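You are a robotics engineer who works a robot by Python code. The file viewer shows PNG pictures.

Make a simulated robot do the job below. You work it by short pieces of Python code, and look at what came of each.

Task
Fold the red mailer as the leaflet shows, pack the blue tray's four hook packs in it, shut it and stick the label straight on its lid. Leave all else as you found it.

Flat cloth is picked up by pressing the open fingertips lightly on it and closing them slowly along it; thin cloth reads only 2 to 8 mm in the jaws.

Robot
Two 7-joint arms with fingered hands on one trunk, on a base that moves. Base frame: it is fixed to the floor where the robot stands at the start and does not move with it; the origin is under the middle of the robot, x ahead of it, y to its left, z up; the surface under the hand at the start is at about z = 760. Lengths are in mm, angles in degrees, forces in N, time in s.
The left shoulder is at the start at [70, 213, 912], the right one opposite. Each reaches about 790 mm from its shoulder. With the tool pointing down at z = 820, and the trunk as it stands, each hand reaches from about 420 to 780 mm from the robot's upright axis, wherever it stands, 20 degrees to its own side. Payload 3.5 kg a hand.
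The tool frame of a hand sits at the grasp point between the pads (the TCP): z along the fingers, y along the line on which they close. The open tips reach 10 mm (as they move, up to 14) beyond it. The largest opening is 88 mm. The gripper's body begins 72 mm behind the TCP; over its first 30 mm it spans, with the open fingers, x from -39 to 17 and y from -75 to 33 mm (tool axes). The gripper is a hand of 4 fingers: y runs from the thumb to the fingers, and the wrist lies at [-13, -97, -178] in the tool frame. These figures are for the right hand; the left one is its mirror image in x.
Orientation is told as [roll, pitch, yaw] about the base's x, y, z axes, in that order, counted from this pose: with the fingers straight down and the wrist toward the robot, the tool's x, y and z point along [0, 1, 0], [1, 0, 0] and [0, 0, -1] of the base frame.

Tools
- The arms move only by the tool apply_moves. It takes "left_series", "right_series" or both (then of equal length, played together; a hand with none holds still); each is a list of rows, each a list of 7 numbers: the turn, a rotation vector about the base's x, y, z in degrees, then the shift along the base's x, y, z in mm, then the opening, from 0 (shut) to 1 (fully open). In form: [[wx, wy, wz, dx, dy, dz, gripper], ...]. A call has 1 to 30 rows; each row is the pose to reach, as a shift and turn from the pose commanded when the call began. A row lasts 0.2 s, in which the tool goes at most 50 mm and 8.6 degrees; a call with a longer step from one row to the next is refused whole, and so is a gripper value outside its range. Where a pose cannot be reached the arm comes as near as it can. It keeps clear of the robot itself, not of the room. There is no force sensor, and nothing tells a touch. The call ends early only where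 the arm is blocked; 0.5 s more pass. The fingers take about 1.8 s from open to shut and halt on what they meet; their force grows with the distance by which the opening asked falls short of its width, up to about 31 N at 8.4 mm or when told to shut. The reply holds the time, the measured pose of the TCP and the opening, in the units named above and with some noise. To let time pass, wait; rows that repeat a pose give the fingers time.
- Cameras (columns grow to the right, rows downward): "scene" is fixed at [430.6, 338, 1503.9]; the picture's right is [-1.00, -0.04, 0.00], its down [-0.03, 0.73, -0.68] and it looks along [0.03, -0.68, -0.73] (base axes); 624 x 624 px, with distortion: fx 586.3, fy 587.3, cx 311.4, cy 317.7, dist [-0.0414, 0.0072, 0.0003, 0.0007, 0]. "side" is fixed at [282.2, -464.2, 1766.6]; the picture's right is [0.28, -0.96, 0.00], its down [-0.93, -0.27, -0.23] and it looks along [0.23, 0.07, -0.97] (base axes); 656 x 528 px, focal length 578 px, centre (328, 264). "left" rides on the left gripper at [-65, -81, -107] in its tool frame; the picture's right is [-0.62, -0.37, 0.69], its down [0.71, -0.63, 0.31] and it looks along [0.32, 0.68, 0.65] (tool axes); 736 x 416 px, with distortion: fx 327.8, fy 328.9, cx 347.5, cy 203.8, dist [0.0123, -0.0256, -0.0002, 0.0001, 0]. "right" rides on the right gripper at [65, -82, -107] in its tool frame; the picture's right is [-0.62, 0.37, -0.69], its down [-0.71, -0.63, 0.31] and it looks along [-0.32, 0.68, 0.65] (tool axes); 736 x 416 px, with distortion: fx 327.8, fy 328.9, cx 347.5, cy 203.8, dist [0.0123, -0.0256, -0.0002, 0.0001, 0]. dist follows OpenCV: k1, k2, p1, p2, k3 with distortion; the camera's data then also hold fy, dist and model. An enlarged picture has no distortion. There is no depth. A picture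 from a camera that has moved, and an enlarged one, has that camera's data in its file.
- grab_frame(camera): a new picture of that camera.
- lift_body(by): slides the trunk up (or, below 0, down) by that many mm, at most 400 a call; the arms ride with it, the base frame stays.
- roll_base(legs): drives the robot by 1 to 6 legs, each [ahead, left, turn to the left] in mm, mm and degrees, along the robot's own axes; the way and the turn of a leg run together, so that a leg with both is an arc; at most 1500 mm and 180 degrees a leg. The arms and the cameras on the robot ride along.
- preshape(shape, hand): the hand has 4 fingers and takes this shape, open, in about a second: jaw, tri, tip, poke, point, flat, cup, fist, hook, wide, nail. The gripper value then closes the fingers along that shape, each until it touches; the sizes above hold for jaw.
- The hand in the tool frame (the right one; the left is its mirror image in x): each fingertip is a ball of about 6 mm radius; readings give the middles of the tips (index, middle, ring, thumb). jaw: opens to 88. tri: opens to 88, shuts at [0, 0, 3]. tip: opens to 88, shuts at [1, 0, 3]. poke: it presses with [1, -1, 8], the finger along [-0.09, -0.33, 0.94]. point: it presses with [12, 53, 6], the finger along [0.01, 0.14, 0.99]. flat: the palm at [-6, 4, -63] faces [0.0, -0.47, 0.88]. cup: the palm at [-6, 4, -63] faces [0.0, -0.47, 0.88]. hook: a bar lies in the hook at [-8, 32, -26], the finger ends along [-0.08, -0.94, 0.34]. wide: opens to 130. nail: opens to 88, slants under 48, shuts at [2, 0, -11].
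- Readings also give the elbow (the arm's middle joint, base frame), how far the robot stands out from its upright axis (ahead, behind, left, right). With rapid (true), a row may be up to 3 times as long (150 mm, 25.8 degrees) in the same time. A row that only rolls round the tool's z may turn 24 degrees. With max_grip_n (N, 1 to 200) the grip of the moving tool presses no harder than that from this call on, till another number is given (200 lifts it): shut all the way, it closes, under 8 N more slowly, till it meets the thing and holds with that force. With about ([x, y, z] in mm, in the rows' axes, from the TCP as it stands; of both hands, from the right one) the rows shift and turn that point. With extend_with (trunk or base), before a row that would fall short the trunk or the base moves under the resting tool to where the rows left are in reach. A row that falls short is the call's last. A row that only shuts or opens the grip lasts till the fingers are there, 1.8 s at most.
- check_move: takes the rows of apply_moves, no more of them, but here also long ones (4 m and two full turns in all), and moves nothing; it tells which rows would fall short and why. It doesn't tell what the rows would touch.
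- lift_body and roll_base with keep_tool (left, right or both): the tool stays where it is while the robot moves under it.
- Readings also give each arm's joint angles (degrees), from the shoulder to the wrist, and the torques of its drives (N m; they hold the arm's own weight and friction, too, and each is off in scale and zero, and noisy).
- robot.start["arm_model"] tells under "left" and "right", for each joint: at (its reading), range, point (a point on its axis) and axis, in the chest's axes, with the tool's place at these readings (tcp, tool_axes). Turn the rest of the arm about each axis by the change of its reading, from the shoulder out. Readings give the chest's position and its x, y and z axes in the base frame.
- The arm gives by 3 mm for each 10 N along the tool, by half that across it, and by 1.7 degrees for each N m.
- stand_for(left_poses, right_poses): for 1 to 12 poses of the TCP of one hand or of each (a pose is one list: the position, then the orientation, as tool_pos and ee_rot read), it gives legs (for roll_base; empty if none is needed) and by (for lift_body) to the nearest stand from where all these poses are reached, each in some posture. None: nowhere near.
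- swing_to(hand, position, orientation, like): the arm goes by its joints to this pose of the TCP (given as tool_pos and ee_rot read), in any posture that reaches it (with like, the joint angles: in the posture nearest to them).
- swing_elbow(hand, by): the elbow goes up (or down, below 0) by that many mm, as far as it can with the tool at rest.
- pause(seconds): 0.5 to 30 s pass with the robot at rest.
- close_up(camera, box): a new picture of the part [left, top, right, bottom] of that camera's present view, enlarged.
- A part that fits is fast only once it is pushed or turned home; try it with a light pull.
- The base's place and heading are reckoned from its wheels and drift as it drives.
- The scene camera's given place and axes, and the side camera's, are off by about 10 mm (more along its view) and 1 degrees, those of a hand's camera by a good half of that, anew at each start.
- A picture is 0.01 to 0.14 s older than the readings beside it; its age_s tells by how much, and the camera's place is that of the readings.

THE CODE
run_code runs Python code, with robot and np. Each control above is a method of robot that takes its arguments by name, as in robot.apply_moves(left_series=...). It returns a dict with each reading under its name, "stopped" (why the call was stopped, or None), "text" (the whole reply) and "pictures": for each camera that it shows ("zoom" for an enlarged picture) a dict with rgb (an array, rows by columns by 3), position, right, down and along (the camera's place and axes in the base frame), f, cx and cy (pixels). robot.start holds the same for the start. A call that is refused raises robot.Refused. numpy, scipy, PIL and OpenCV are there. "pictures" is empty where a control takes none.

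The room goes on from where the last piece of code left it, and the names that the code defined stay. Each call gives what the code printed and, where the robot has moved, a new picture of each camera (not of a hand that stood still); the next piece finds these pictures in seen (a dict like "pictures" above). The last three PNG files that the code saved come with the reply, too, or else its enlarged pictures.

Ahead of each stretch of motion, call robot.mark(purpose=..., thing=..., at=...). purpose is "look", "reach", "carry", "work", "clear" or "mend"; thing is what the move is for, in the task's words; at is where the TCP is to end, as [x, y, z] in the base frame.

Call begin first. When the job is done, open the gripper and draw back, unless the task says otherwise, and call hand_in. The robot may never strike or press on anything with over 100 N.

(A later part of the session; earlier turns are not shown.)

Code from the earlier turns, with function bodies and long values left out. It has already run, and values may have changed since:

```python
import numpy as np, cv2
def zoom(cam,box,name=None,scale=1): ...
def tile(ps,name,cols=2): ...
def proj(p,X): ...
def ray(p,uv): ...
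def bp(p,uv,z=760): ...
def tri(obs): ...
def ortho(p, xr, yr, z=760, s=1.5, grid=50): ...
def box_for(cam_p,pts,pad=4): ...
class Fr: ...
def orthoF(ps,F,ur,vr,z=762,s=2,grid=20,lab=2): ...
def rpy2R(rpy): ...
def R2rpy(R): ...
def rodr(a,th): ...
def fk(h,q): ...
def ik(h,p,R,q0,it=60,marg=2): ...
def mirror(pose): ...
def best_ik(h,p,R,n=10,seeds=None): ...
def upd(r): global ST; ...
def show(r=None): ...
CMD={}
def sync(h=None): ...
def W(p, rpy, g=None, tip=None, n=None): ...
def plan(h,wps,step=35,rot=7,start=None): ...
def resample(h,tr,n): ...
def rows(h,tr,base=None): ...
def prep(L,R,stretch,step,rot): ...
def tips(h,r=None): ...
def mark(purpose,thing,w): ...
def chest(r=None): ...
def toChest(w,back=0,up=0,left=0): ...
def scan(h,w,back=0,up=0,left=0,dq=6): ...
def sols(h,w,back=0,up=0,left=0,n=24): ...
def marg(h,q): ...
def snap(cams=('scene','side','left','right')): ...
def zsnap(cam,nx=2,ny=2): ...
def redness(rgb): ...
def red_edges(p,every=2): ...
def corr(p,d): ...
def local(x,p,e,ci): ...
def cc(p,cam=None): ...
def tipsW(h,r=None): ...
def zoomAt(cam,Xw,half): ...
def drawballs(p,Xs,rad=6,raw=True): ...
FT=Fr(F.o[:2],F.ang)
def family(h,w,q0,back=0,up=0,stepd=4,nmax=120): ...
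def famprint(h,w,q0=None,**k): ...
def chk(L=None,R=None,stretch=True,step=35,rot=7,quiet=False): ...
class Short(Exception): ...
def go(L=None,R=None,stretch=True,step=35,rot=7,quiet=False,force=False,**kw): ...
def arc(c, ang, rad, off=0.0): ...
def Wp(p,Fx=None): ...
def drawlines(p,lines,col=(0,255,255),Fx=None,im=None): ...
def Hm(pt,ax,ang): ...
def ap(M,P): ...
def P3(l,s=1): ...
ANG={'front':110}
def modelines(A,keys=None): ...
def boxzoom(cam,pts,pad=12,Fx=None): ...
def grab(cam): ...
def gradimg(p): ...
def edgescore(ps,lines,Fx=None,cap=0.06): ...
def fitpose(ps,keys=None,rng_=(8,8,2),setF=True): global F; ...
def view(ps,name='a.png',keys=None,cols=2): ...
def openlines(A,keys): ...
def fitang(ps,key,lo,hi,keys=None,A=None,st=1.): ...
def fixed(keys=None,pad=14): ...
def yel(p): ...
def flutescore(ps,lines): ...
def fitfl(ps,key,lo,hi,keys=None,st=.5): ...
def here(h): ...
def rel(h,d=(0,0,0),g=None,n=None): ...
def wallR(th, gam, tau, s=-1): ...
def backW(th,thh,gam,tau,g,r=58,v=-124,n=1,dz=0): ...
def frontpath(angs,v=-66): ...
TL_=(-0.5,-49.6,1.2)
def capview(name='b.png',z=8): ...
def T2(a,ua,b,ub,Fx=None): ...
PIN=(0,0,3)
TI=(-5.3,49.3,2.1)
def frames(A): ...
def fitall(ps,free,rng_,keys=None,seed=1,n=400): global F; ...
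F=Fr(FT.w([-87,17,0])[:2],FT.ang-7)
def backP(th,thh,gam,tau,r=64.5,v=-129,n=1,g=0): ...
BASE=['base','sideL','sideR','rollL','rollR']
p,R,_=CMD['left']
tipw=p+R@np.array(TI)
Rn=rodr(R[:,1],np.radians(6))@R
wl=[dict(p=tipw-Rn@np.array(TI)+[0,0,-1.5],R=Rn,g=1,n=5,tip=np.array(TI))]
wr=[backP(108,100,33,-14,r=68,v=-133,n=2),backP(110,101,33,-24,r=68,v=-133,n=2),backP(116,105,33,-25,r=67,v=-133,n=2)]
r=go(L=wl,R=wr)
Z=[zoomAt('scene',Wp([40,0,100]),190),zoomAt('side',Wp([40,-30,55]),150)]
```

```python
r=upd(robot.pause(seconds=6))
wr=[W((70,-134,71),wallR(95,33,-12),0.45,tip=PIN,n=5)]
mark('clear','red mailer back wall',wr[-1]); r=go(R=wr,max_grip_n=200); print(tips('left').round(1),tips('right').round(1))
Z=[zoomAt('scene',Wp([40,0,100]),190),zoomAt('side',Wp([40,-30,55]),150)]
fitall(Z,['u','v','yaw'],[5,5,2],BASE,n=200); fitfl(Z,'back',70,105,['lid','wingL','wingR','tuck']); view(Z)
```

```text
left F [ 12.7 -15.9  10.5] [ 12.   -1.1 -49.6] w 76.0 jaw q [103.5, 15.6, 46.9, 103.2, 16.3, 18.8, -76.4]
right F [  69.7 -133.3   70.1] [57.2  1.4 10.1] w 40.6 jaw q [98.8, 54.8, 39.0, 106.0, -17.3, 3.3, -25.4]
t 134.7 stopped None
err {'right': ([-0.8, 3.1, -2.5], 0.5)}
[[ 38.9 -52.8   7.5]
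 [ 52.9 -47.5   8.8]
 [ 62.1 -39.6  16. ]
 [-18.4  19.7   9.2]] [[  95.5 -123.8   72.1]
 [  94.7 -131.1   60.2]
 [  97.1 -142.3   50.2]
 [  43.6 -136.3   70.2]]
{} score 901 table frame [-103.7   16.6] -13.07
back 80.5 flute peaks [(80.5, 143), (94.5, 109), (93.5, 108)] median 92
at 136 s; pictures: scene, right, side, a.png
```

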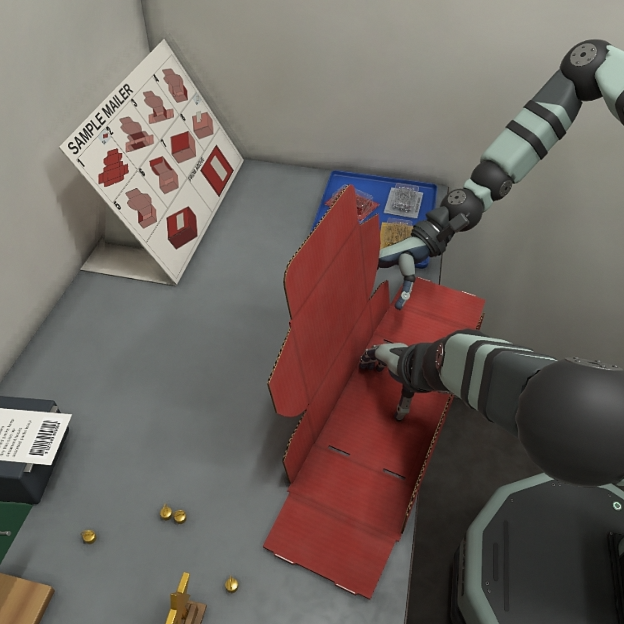

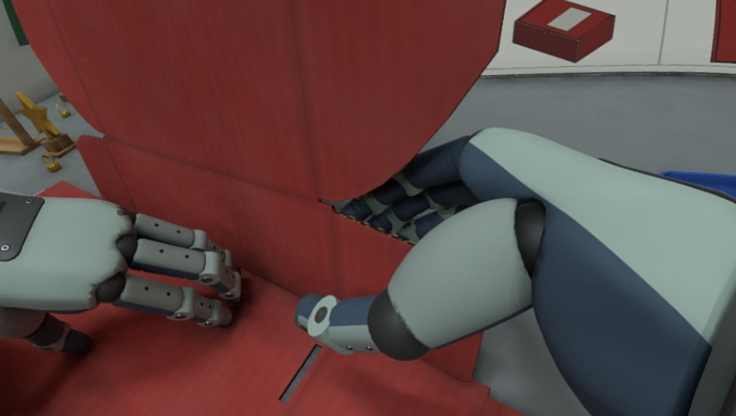

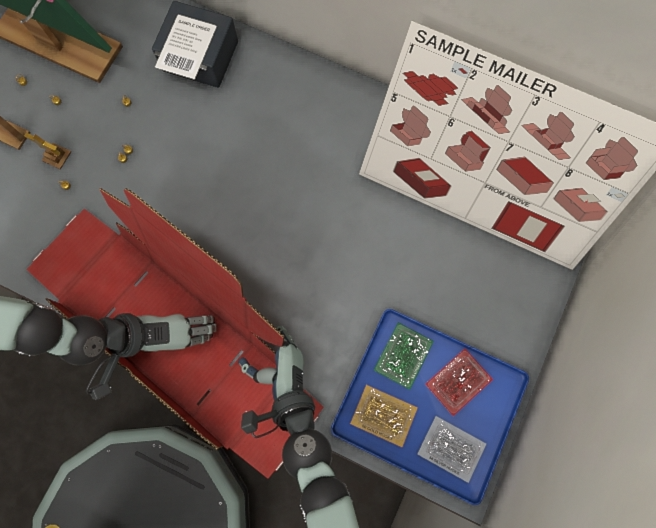

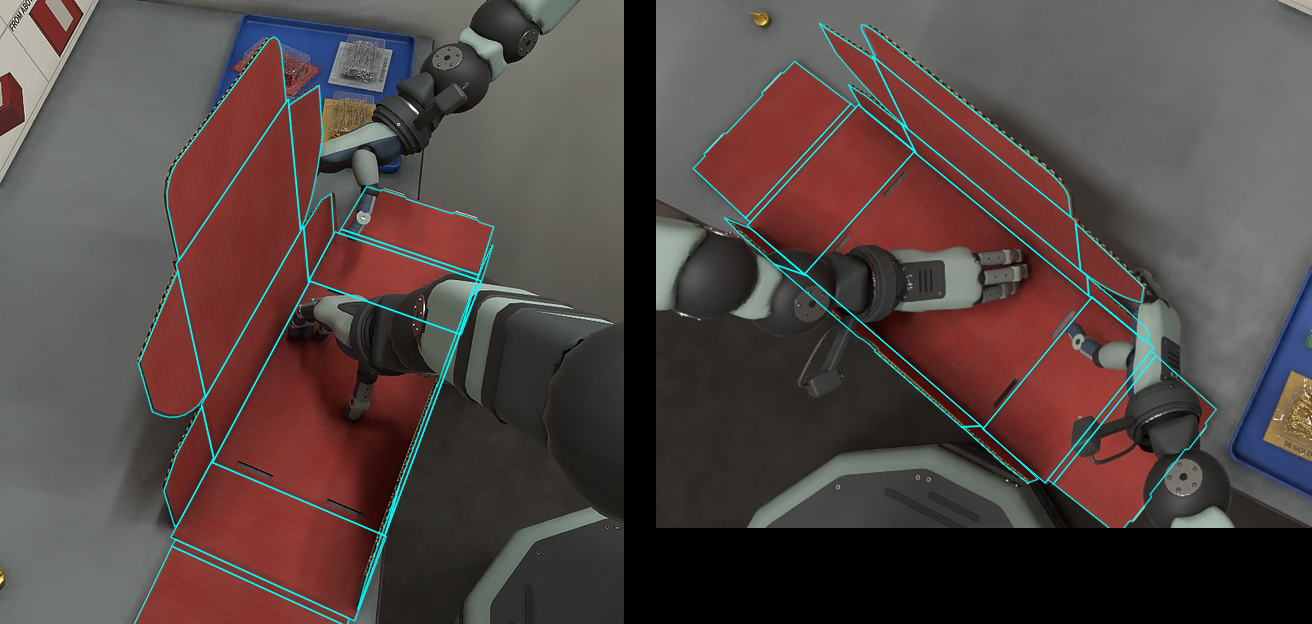

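```python
wr=[W((86,-134,68),wallR(80,30,-12),0.45,tip=PIN,n=3)]
mark('clear','red mailer back wall',wr[-1]); r=go(R=wr); print(tips('right').round(1))
Z=[zoomAt('scene',Wp([40,0,100]),190),zoomAt('side',Wp([40,-30,55]),150)]
fitfl(Z,'back',55,95,['lid','wingL','wingR','tuck']); view(Z)
```

```text
left F [ 14.2 -15.9  10.5] [ 12.   -1.1 -49.5] w 75.4 jaw q [103.5, 15.6, 46.9, 103.2, 16.3, 18.8, -76.5]
right F [  85.7 -134.6   67.3] [62.7 16.1 11.1] w 40.0 jaw q [98.7, 51.6, 41.0, 97.1, -10.9, -9.7, -8.3]
t 137.5 stopped None
err {'right': ([-1.2, 2.0, -2.0], 0.5)}
[[ 110.  -125.4   63. ]
 [ 107.2 -131.7   51.2]
 [ 106.8 -142.4   40.4]
 [  60.6 -137.7   74.2]]
back 76.5 flute peaks [(76.5, 130), (81.5, 94), (91.0, 93)] median 81
at 139 s; pictures: scene, right, side, a.png
```

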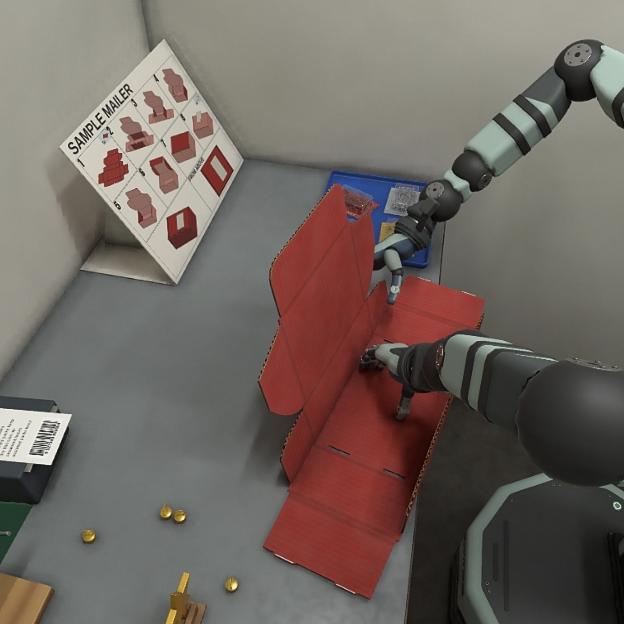

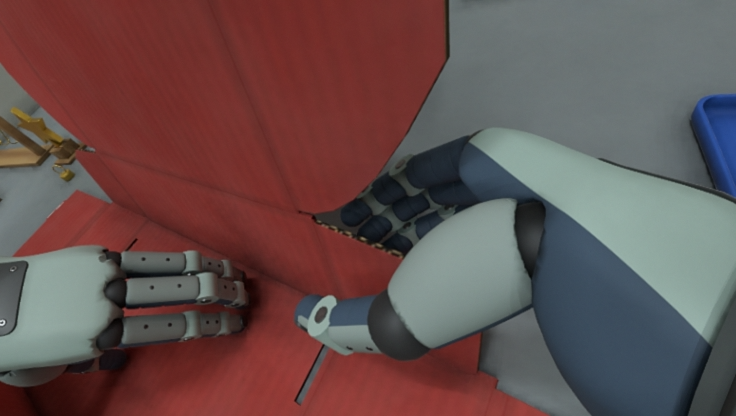

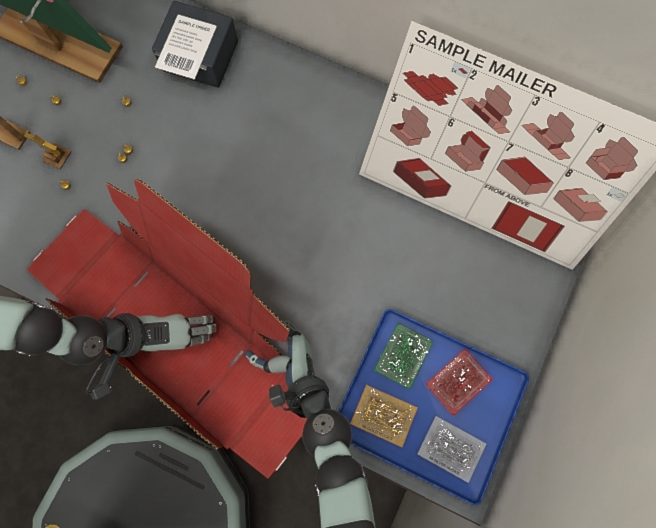

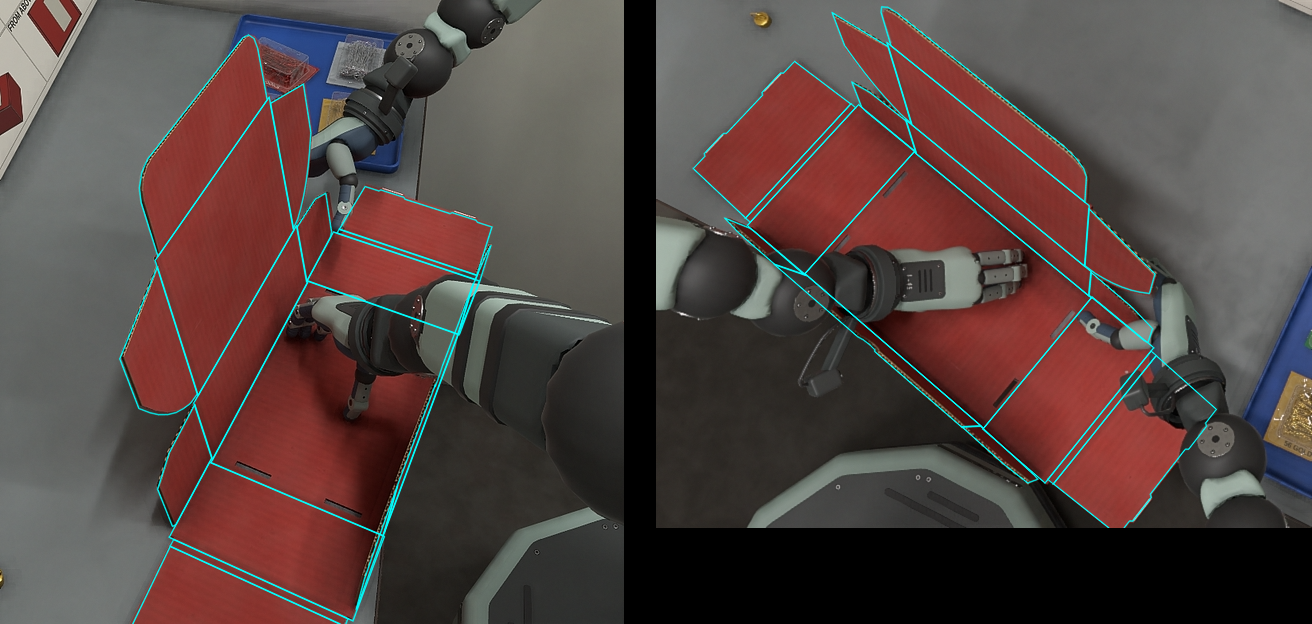

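```python
OJ=(10,0,-62)
wl=[rel('left',(-4,0,22),n=1),W((10,-98,20),OJ,1.0,tip=TI,n=3),W((10,-98,-2),OJ,1.0,tip=TI,n=3)]
wr=[rel('right',n=1),backP(79,78,31,-15,r=67,v=-131,n=6,g=0)]
mark('reach','red mailer base panel and back wall',wl[-1]); r=go(L=wl,R=wr,max_grip_n=25); print(tips('left').round(1),r['left_joint torques'],tips('right').round(1))
wr=[backP(90,87,32,-22,r=67,v=-131,n=1),backP(101,95,33,-25,r=67,v=-131,n=1),backP(111,102,33,-25,r=67,v=-131,n=1),backP(120,107,33,-25,r=67,v=-131,n=2)]
mark('work','red mailer back wall',wr[-1]); r=go(R=wr); print(tips('left').round(1),r['left_joint torques'],tips('right').round(1))
Z=[zoomAt('scene',Wp([20,0,100]),190),zoomAt('side',Wp([20,-30,55]),150)]
fitall(Z,['u','v','yaw'],[6,6,3],BASE,n=200); fitang(Z,'back',98,125,['lid','wingL','wingR','tuck']); view(Z)
```

```text
left F [ -8.6 -51.5   8.9] [ 10.3  -1.  -62. ] w 80.0 jaw q [103.5, 12.7, 46.5, 103.1, 12.2, 11.8, -83.8]
right F [  93.1 -130.4   65.6] [62.8 19.  13.5] w 5.9 jaw q [98.6, 48.8, 41.6, 92.0, -9.2, -15.6, -5.2]
t 141.2 stopped None
err {'left': ([0.2, 0.7, 7.9], 1.0), 'right': ([-0.3, 3.1, -2.4], 0.4)}
[[ 10.3 -96.7   6.9]
 [ 22.6 -90.1   8.4]
 [ 34.7 -85.1  13.7]
 [-32.4  -6.2   6.6]] [10.07, 0.01, 0.85, -0.22, 0.63, -0.02, -0.15] [[  99.4 -122.9   65.9]
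 [  98.4 -130.    54. ]
 [  92.8 -140.4   44.4]
 [  82.5 -129.7   67.9]]
left F [ -8.1 -51.8  10.9] [ 10.3  -1.1 -62.2] w 80.0 jaw q [104.7, 13.2, 46.9, 104.0, 12.7, 11.4, -83.3]
right F [  51.  -130.1   64.8] [53.2 -4.3 20.1] w 0.0 jaw q [101.4, 54.1, 35.4, 106.2, -19.6, -2.9, -34.7]
t 143.0 stopped None
err {'right': ([4.3, 3.2, 4.1], 1.9)}
[[ 10.7 -97.1   9. ]
 [ 23.  -90.6  10.5]
 [ 35.1 -85.5  15.7]
 [-31.7  -6.5   8.5]] [10.06, 0.04, 0.99, -1.13, 0.45, 0.29, -0.09] [[  51.1 -123.9   66.5]
 [  58.1 -131.1   56.4]
 [  64.2 -139.7   46.8]
 [  43.8 -131.7   61.9]]
{} score 794 table frame [-103.4   14.8] -13.67
back 114.0 peaks [(114.0, 491), (104.0, 251), (107.0, 188)] median 164
at 144 s; pictures: scene, right, left, side, a.png
```

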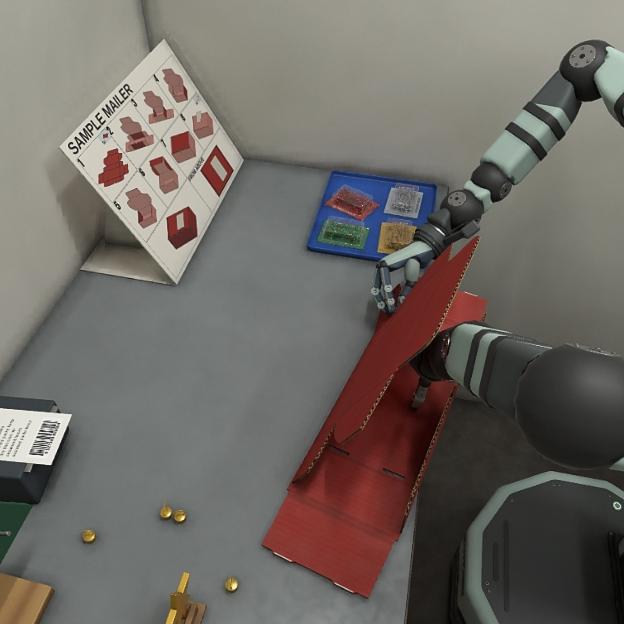

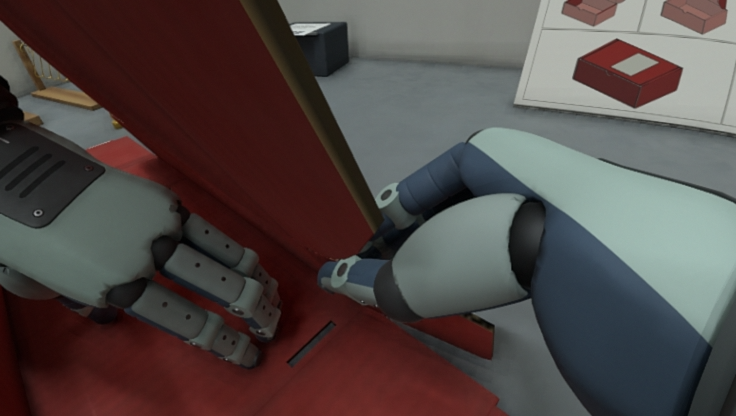

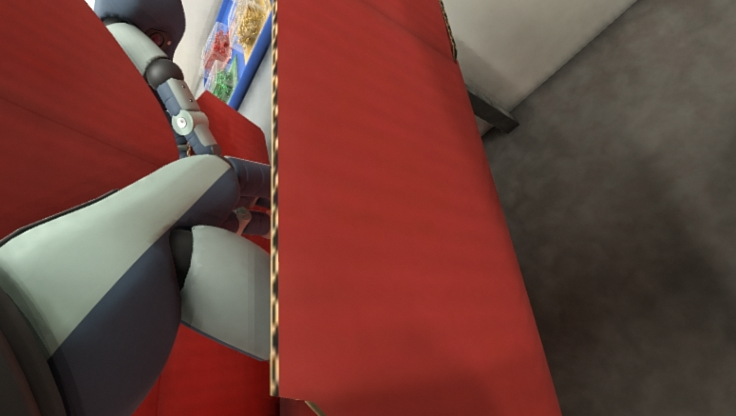

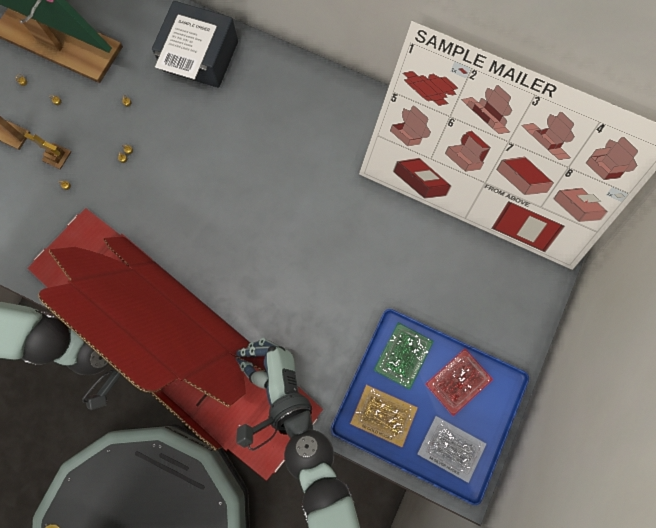

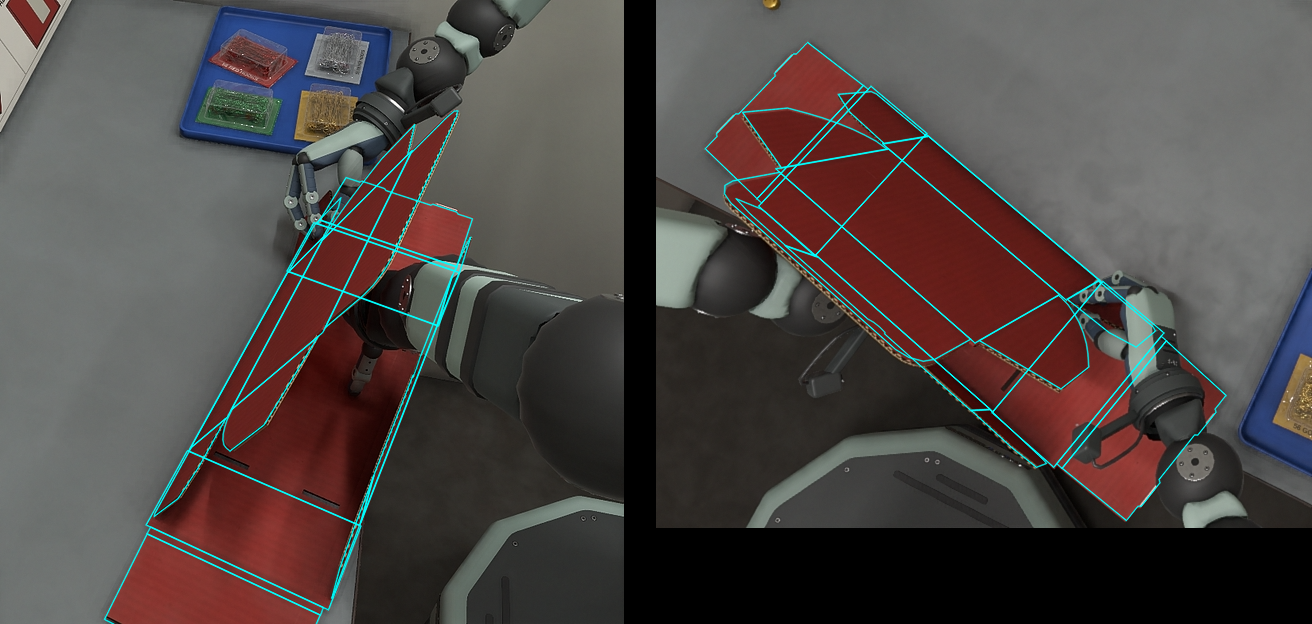

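```python
r=upd(robot.pause(seconds=2.5))
wr=[backP(103,96,33,-20,r=68,v=-131,n=2),backP(88,88,33,-8,r=68,v=-131,n=2)]
mark('clear','red mailer back wall',wr[-1]); r=go(R=wr,max_grip_n=10,quiet=True)
OK_=(4,0,-68)
wl=[rel('left',(0,0,20),n=1),W((-62,45,13),OK_,1.0,tip=TL_,n=3)]
Fold=F; F=Fr(FT.w([-108,10,0])[:2],FT.ang)
wl2=[W((-71,45,13),OK_,1.0,tip=TL_,n=5)]; wr2=[backP(88,88,33,-8,r=68,v=-131,n=5)]
F=Fold
mark('reach','red mailer front wall',wl[-1]); r=go(L=wl); print(tips('left').round(1))
mark('mend','red mailer: square it to the table edge',wl2[-1]); r=go(L=wl2,R=wr2)
F=Fr(FT.w([-108,10,0])[:2],FT.ang); ANG.update(back=87)
Z=[zoomAt('scene',Wp([20,0,100]),190),zoomAt('side',Wp([20,-30,55]),150)]
fitall(Z,['u','v','yaw'],[8,8,4],BASE,n=400); fitfl(Z,'back',75,100,['lid','wingL','wingR','tuck']); fitfl(Z,'front',75,105); view(Z)
```

```text
left F [-45.6   1.2  13. ] [  4.    0.1 -67.7] w 85.9 jaw q [108.4, 22.9, 41.9, 108.7, 9.6, -0.8, -90.8]
right F [  81.5 -130.2   68.7] [57.9  6.4  7. ] w 0.0 jaw q [102.1, 53.7, 37.9, 106.3, -13.6, 4.9, -17.1]
t 152.8 stopped None
err {'left': ([-2.5, 2.0, -1.2], 0.3)}
[[-31.4 -46.5  10.5]
 [-16.9 -40.3   9.6]
 [ -5.5 -36.6  14.3]
 [-64.7  47.6  11.9]]
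left F [-55.3 -16.6  14.5] [  4.1  -0.1 -54.2] w 85.9 jaw q [107.7, 21.3, 45.0, 115.2, 14.1, 14.7, -76.6]
right F [ 107.8 -114.2   70.2] [57.8  6.6 20.3] w 0.0 jaw q [99.5, 45.5, 39.7, 89.2, -14.8, -15.8, -15.9]
t 154.8 stopped None
err {'left': ([-1.6, 2.3, 0.3], 0.2), 'right': ([-0.4, 1.9, -0.3], 0.4)}
{} score 884 table frame [-107.5    9.9] -2.95
back 82.0 flute peaks [(82.0, 150), (77.0, 89), (85.5, 87)] median 76
front 84.5 flute peaks [(84.5, 51), (93.5, 23), (104.0, 22)] median 24
at 155 s; pictures: scene, right, left, side, a.png
```

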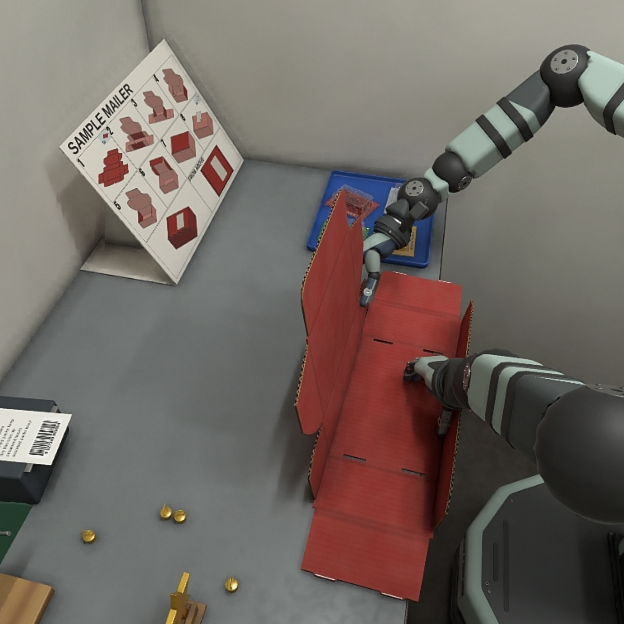

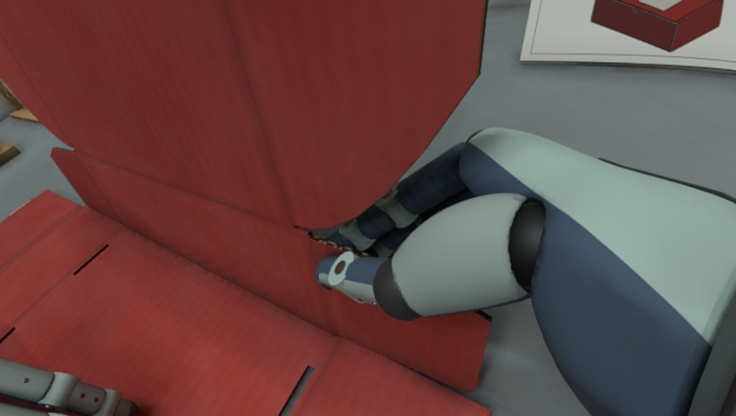

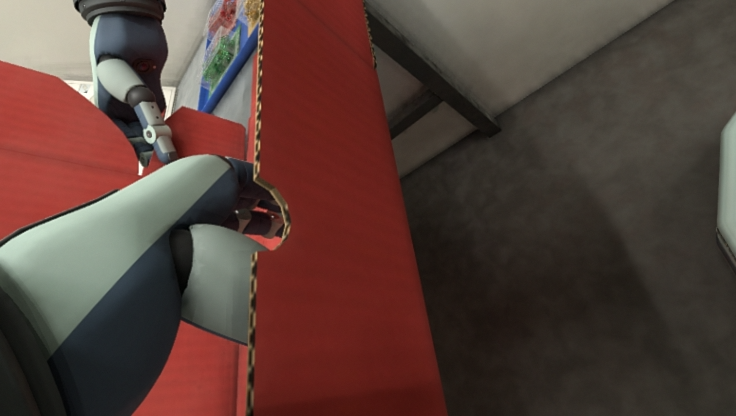

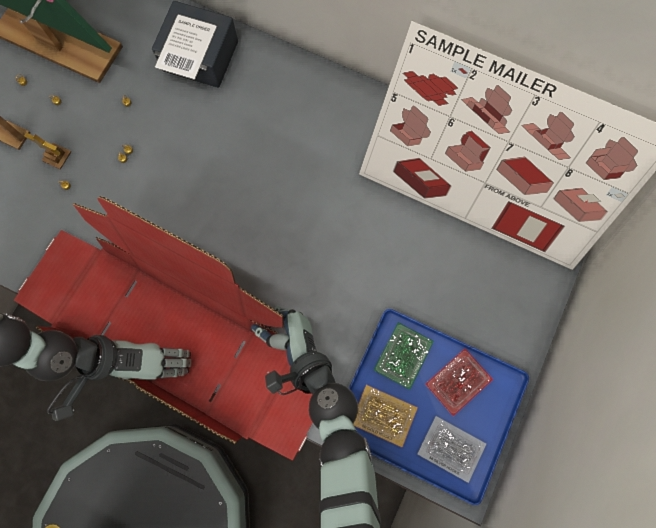

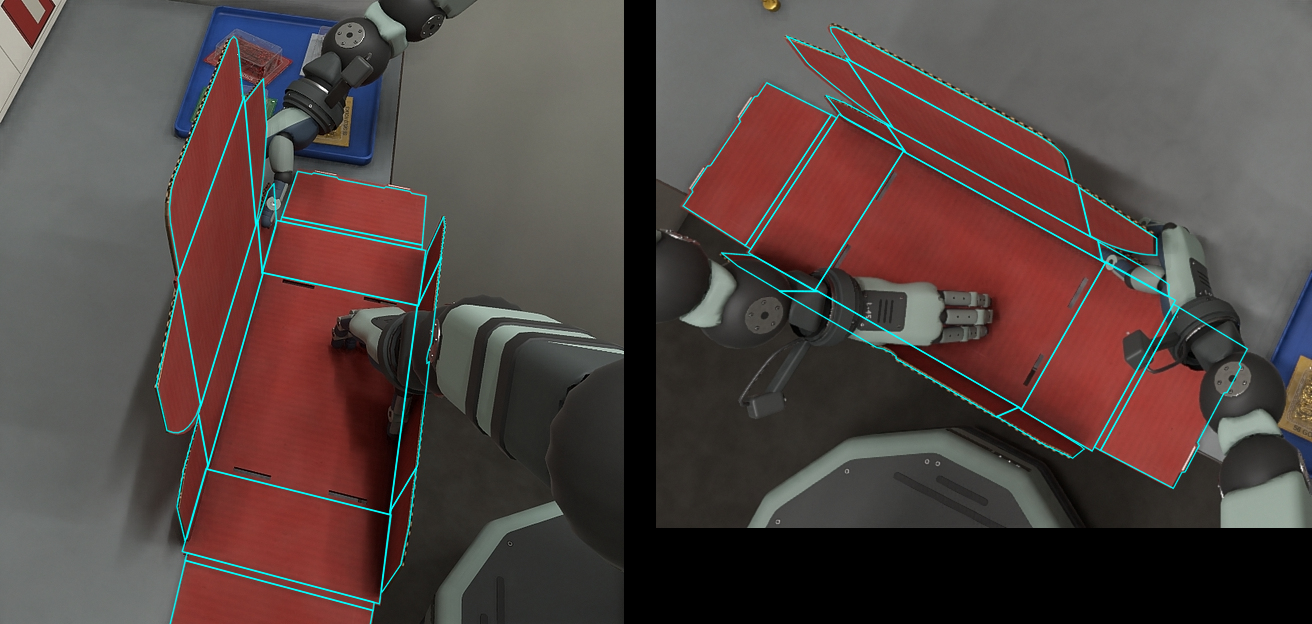

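```python
wl=[rel('left',(-9,0,0),n=2)]
mark('mend','red mailer: square it to the table edge',wl[-1]); go(L=wl,quiet=True)
F=Fr(FT.w([-113,13,0])[:2],FT.ang-0.5)
OJ=(6,0,-72)
wl=[W((12,-42,18),OJ,1.0,tip=TI,n=3),W((12,-42,1),OJ,1.0,tip=TI,n=2)]
wr=[W((66,-140,64),wallR(90,33,-3),0.45,tip=PIN,n=5)]
mark('reach','red mailer base panel',wl[-1]); r=go(L=wl,R=wr,max_grip_n=200); print(tips('left').round(1),tips('right').round(1))
def look(c=(20,0,80),h1=190,h2=150): return [zoomAt('scene',Wp(c),h1),zoomAt('side',Wp(c),h2)]
LID=['lid','wingL','wingR','tuck']
Z=look(); fitall(Z,['u','v','yaw'],[8,8,3],BASE,n=400); fitfl(Z,'back',75,100,LID); fitfl(Z,'front',75,105); view(Z)
```

```text
left F [0.1 7.2 9.9] [  6.3  -1.2 -72. ] w 84.4 jaw q [106.3, 21.4, 43.6, 104.4, 10.4, 4.8, -85.2]
right F [  64.2 -138.6   65.2] [57.3  2.   2.7] w 33.4 jaw q [100.1, 50.8, 37.6, 99.1, -18.1, -5.3, -22.4]
t 157.1 stopped None
err {'left': ([-1.5, 0.7, 6.3], 1.2), 'right': ([-1.9, 3.9, -0.4], 0.5)}
[[ 10.8 -41.5   8.3]
 [ 24.8 -36.    8.7]
 [ 37.2 -33.4  13.3]
 [-15.8  55.5   7.9]] [[  86.5 -132.1   66. ]
 [  88.3 -139.5   55.3]
 [  88.3 -149.5   45.3]
 [  40.4 -138.2   65.6]]
{} score 917 table frame [-120.    9.] -2.75
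back 86.0 flute peaks [(86.0, 155), (90.5, 112), (83.5, 103)] median 87
front 83.5 flute peaks [(83.5, 58), (95.5, 28)] median 27
at 157 s; pictures: scene, right, left, side, a.png
```

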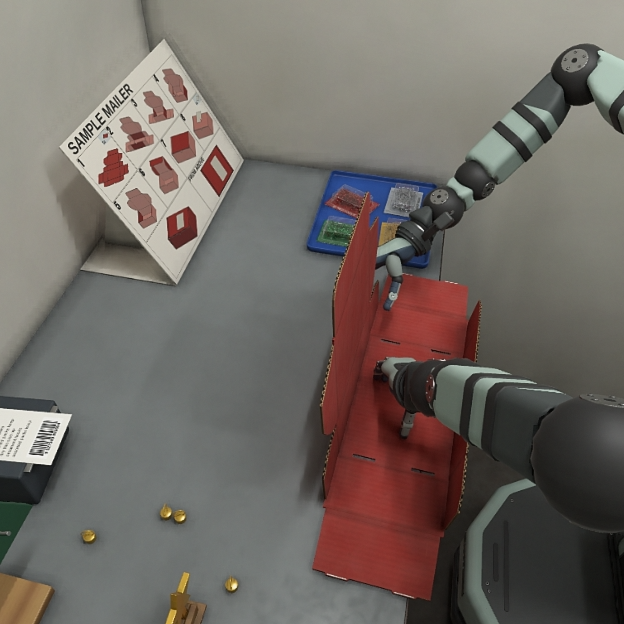

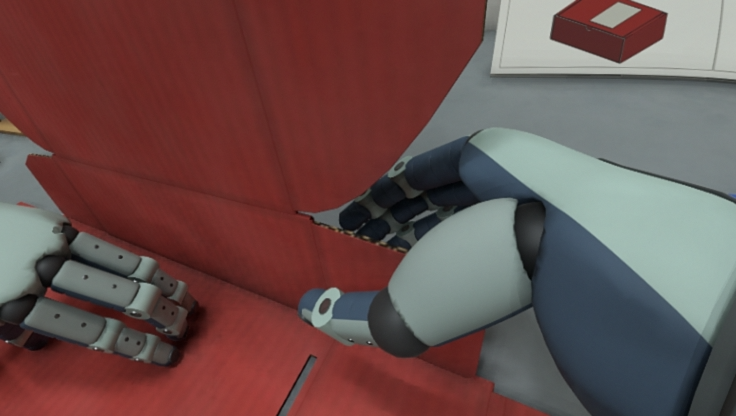

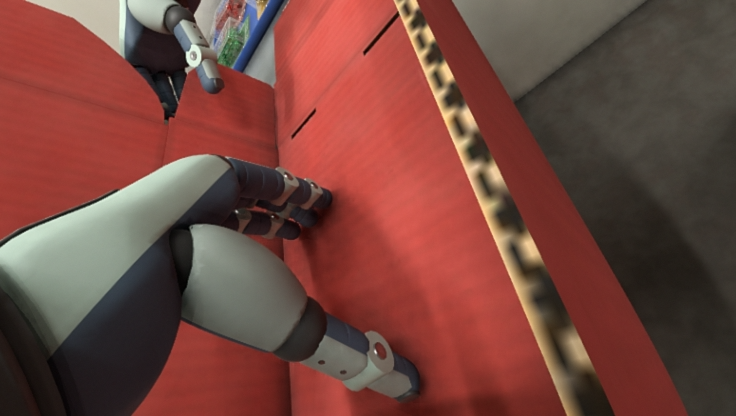

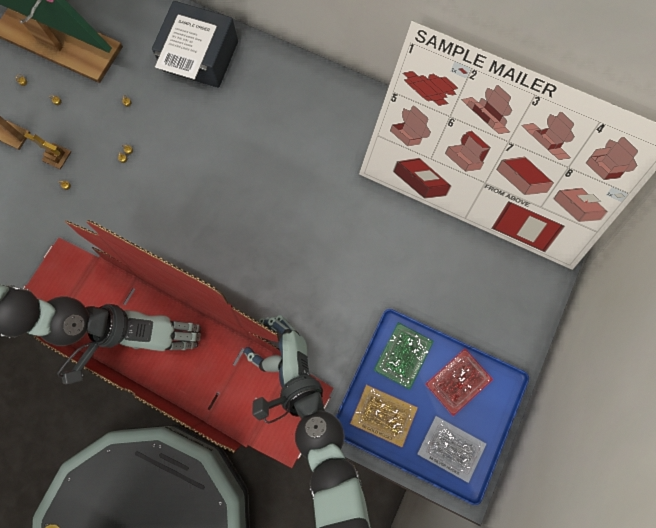

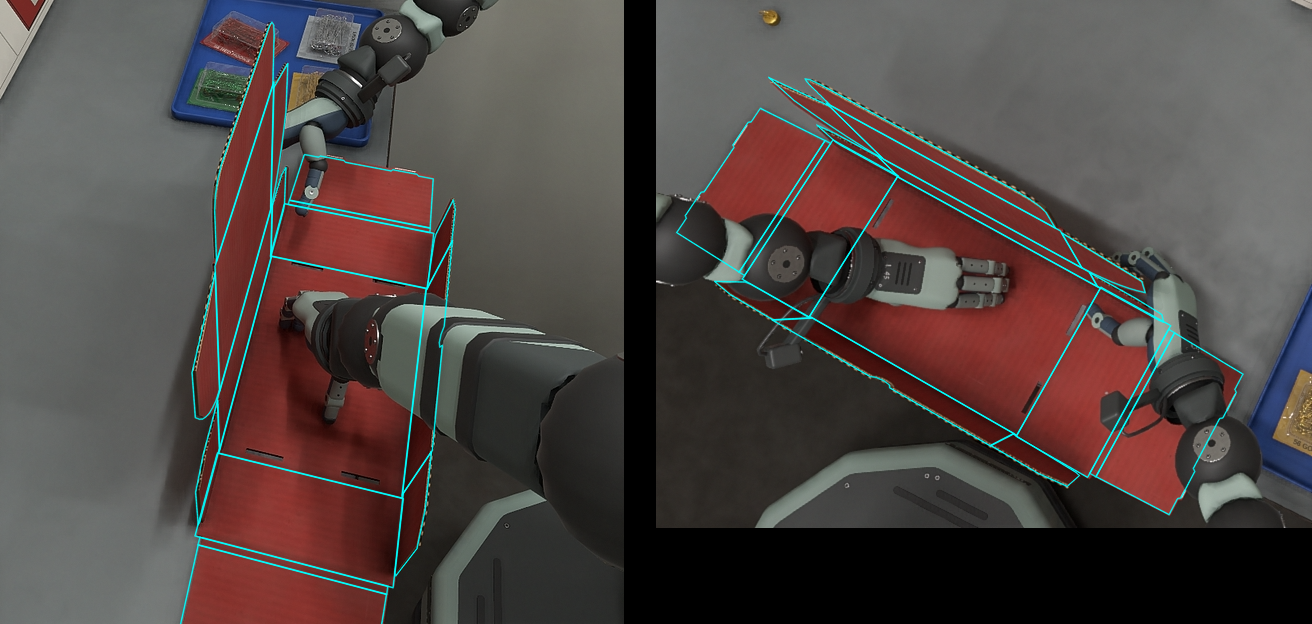

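```python
def earW(s,back,beta,g,rad=52,z=58,n=1,tau=0,dv=0,du=0):
    b=np.radians(beta); uh=83.5 if back else 81.5; k=1 if back else -1
    u=k*(uh-rad*np.sin(b)+7*np.cos(b)); v=s*(115+rad*np.cos(b)+7*np.sin(b)+dv)
    tip=(-5*s,6+44*g,3) if back else (0,-(6.5+44*g),2)
    return W((u+du,v,z),wallR(90,33,tau,s),g,tip=tip,n=n)
wr=[earW(-1,True,0,0.5,n=2,du=3,z=60)]+[earW(-1,True,b,0.5) for b in (18,38,58,76,92,106)]
wr_out=[earW(-1,True,80,0.5,dv=22,n=2),W((-35,-205,58),wallR(90,33,0),0.5,n=3),W((-72,-205,58),wallR(90,33,-8),0.45,n=2)]
mark('work','red mailer back right ear',wr[-1]); r=go(R=wr+wr_out); print(tips('right').round(1))
Z=look(); fitall(Z,['u','v','yaw'],[5,5,2],BASE,n=300); fitfl(Z,'back',75,100,LID); fitfl(Z,'front',75,105); fitfl(Z+[grab('right'),grab('left')],'beR',30,110); view(Z)
```

```text
left F [7.7 9.9 9.2] [  6.3  -0.8 -70. ] w 78.2 jaw q [106.5, 21.0, 43.7, 104.2, 10.7, 4.2, -85.0]
right F [ -71.9 -201.4   57.3] [57.6  4.6  6.8] w 39.2 jaw q [118.3, 84.5, 21.1, 123.6, -2.3, -9.8, -44.9]
t 160.6 stopped None
err {'right': ([0.1, 3.6, -0.7], 0.4)}
[[ -46.  -192.5   57.5]
 [ -46.8 -200.1   46.3]
 [ -45.4 -210.6   36. ]
 [ -98.  -202.6   58.5]]
{} score 903 table frame [-136.5   21.5] -12.74
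back 86.5 flute peaks [(86.5, 187), (92.0, 97), (89.0, 90)] median 82
front 85.5 flute peaks [(85.5, 63), (102.0, 24)] median 30
beR 110.0 flute peaks [(91.0, 27), (90.0, 26), (89.0, 26)] median 25
at 164 s; pictures: scene, right, left, side, a.png
```

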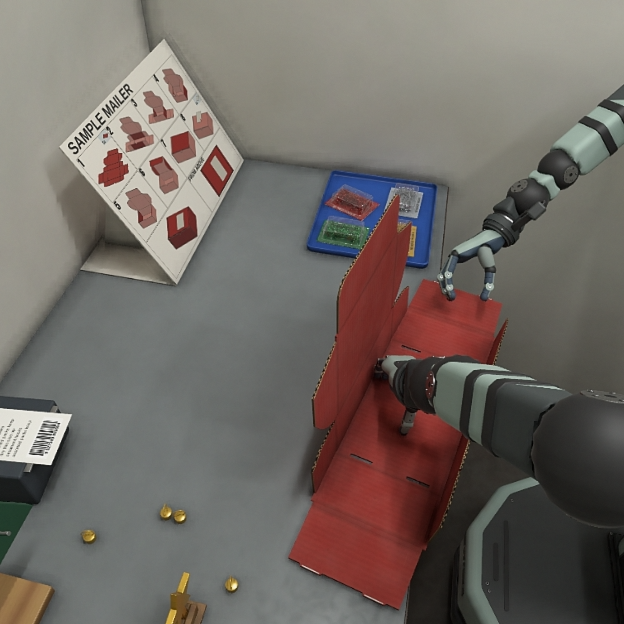

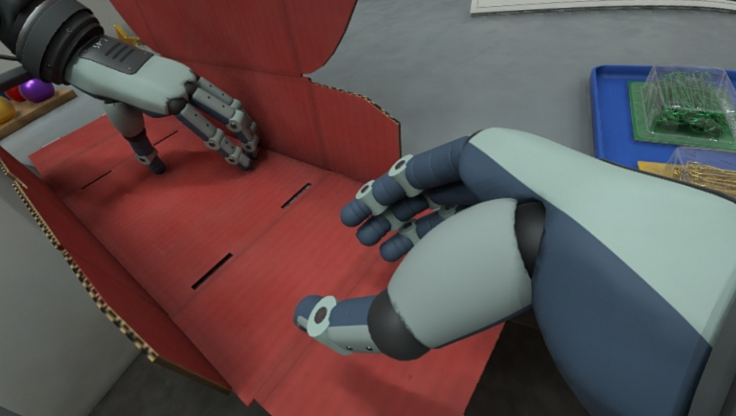

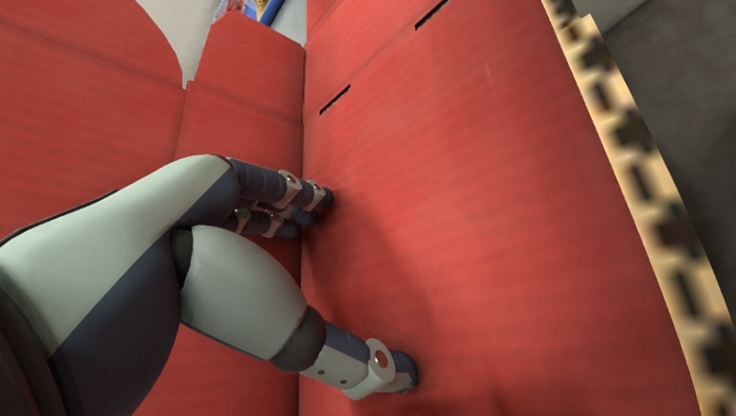

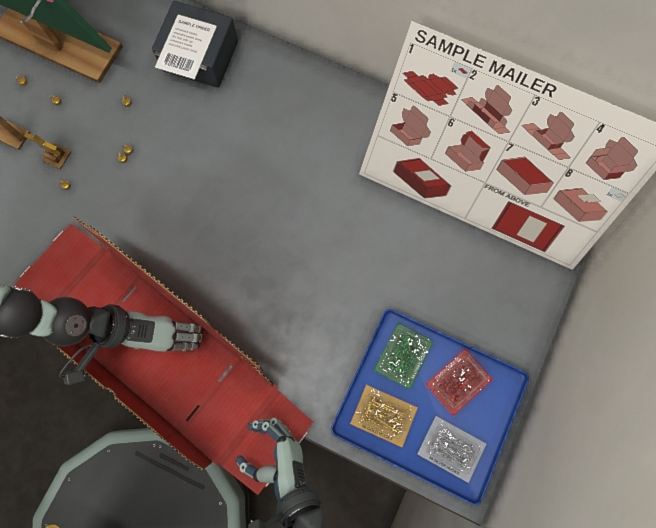

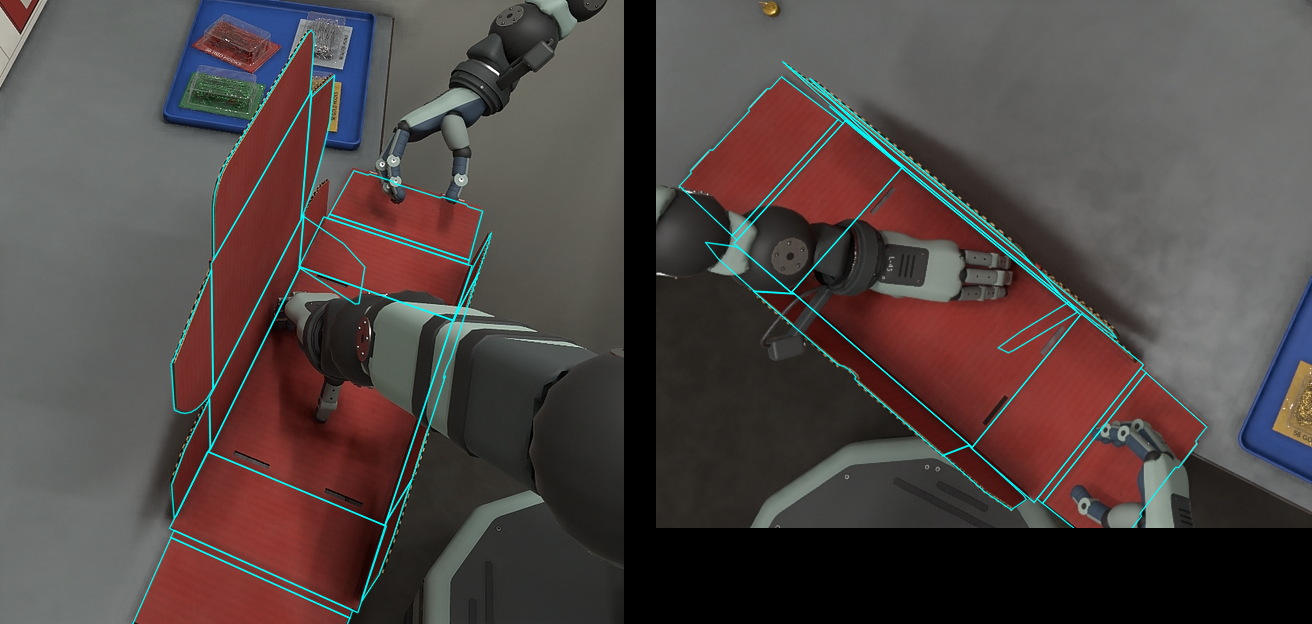

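```python
ANG['beR']=3
print(tips('left').round(1),tips('right').round(1))
TT=lambda g:(0,-(6.5+44*g),2)
Rr=wallR(90,36,-8)
wr=[W((-96,-205,54),Rr,0.45,tip=TT(.45),n=2),W((-94,-110,52),Rr,0.45,tip=TT(.45),n=3),W((-36,-122,52),wallR(90,36,-12),0.45,tip=TT(.45),n=6)]
mark('mend','red mailer: square it to the table edge',wr[-1]); r=go(R=wr); print(tips('left').round(1),tips('right').round(1))
Fold=F; F=Fr(FT.w([-124,20,0])[:2],FT.ang-2)
Z=look(); fitall(Z,['u','v','yaw'],[10,10,5],BASE,n=600); fitfl(Z,'back',75,100,LID); fitfl(Z,'front',75,115); view(Z)
```

```text
[[ 45.3 -42.8   7.2]
 [ 60.4 -38.3   8.6]
 [ 70.3 -29.5  12.3]
 [ -0.3  46.3   8.4]] [[   7.  -206.2   57.5]
 [   7.5 -213.8   46.3]
 [  10.7 -223.9   36. ]
 [ -42.5 -225.1   58.5]]
left F [26.3  3.2  9.8] [  6.4  -0.8 -59.7] w 77.3 jaw q [107.0, 20.6, 43.1, 104.2, 10.2, 4.3, -84.4]
right F [ -11.5 -117.4   49.2] [54.9  7.4  9.8] w 40.3 jaw q [104.8, 55.4, 26.4, 128.4, -20.5, 19.9, -30.0]
t 167.3 stopped None
err {'right': ([-1.6, 1.8, -0.7], 0.5)}
[[ 46.  -42.2   6.4]
 [ 60.8 -35.4   8.9]
 [ 72.  -28.5  12.9]
 [  2.4  43.9   9. ]] [[  13.8 -107.1   47.9]
 [  13.  -115.3   37. ]
 [  13.1 -126.4   27.8]
 [ -41.2 -118.9   52.2]]
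{} score 896 table frame [-135.1   21.2] -12.25
back 86.5 flute peaks [(86.5, 187), (92.0, 99), (89.5, 95)] median 85
front 84.0 flute peaks [(84.0, 35), (114.5, 30), (112.0, 30)] median 30
at 168 s; pictures: scene, right, side, a.png
```

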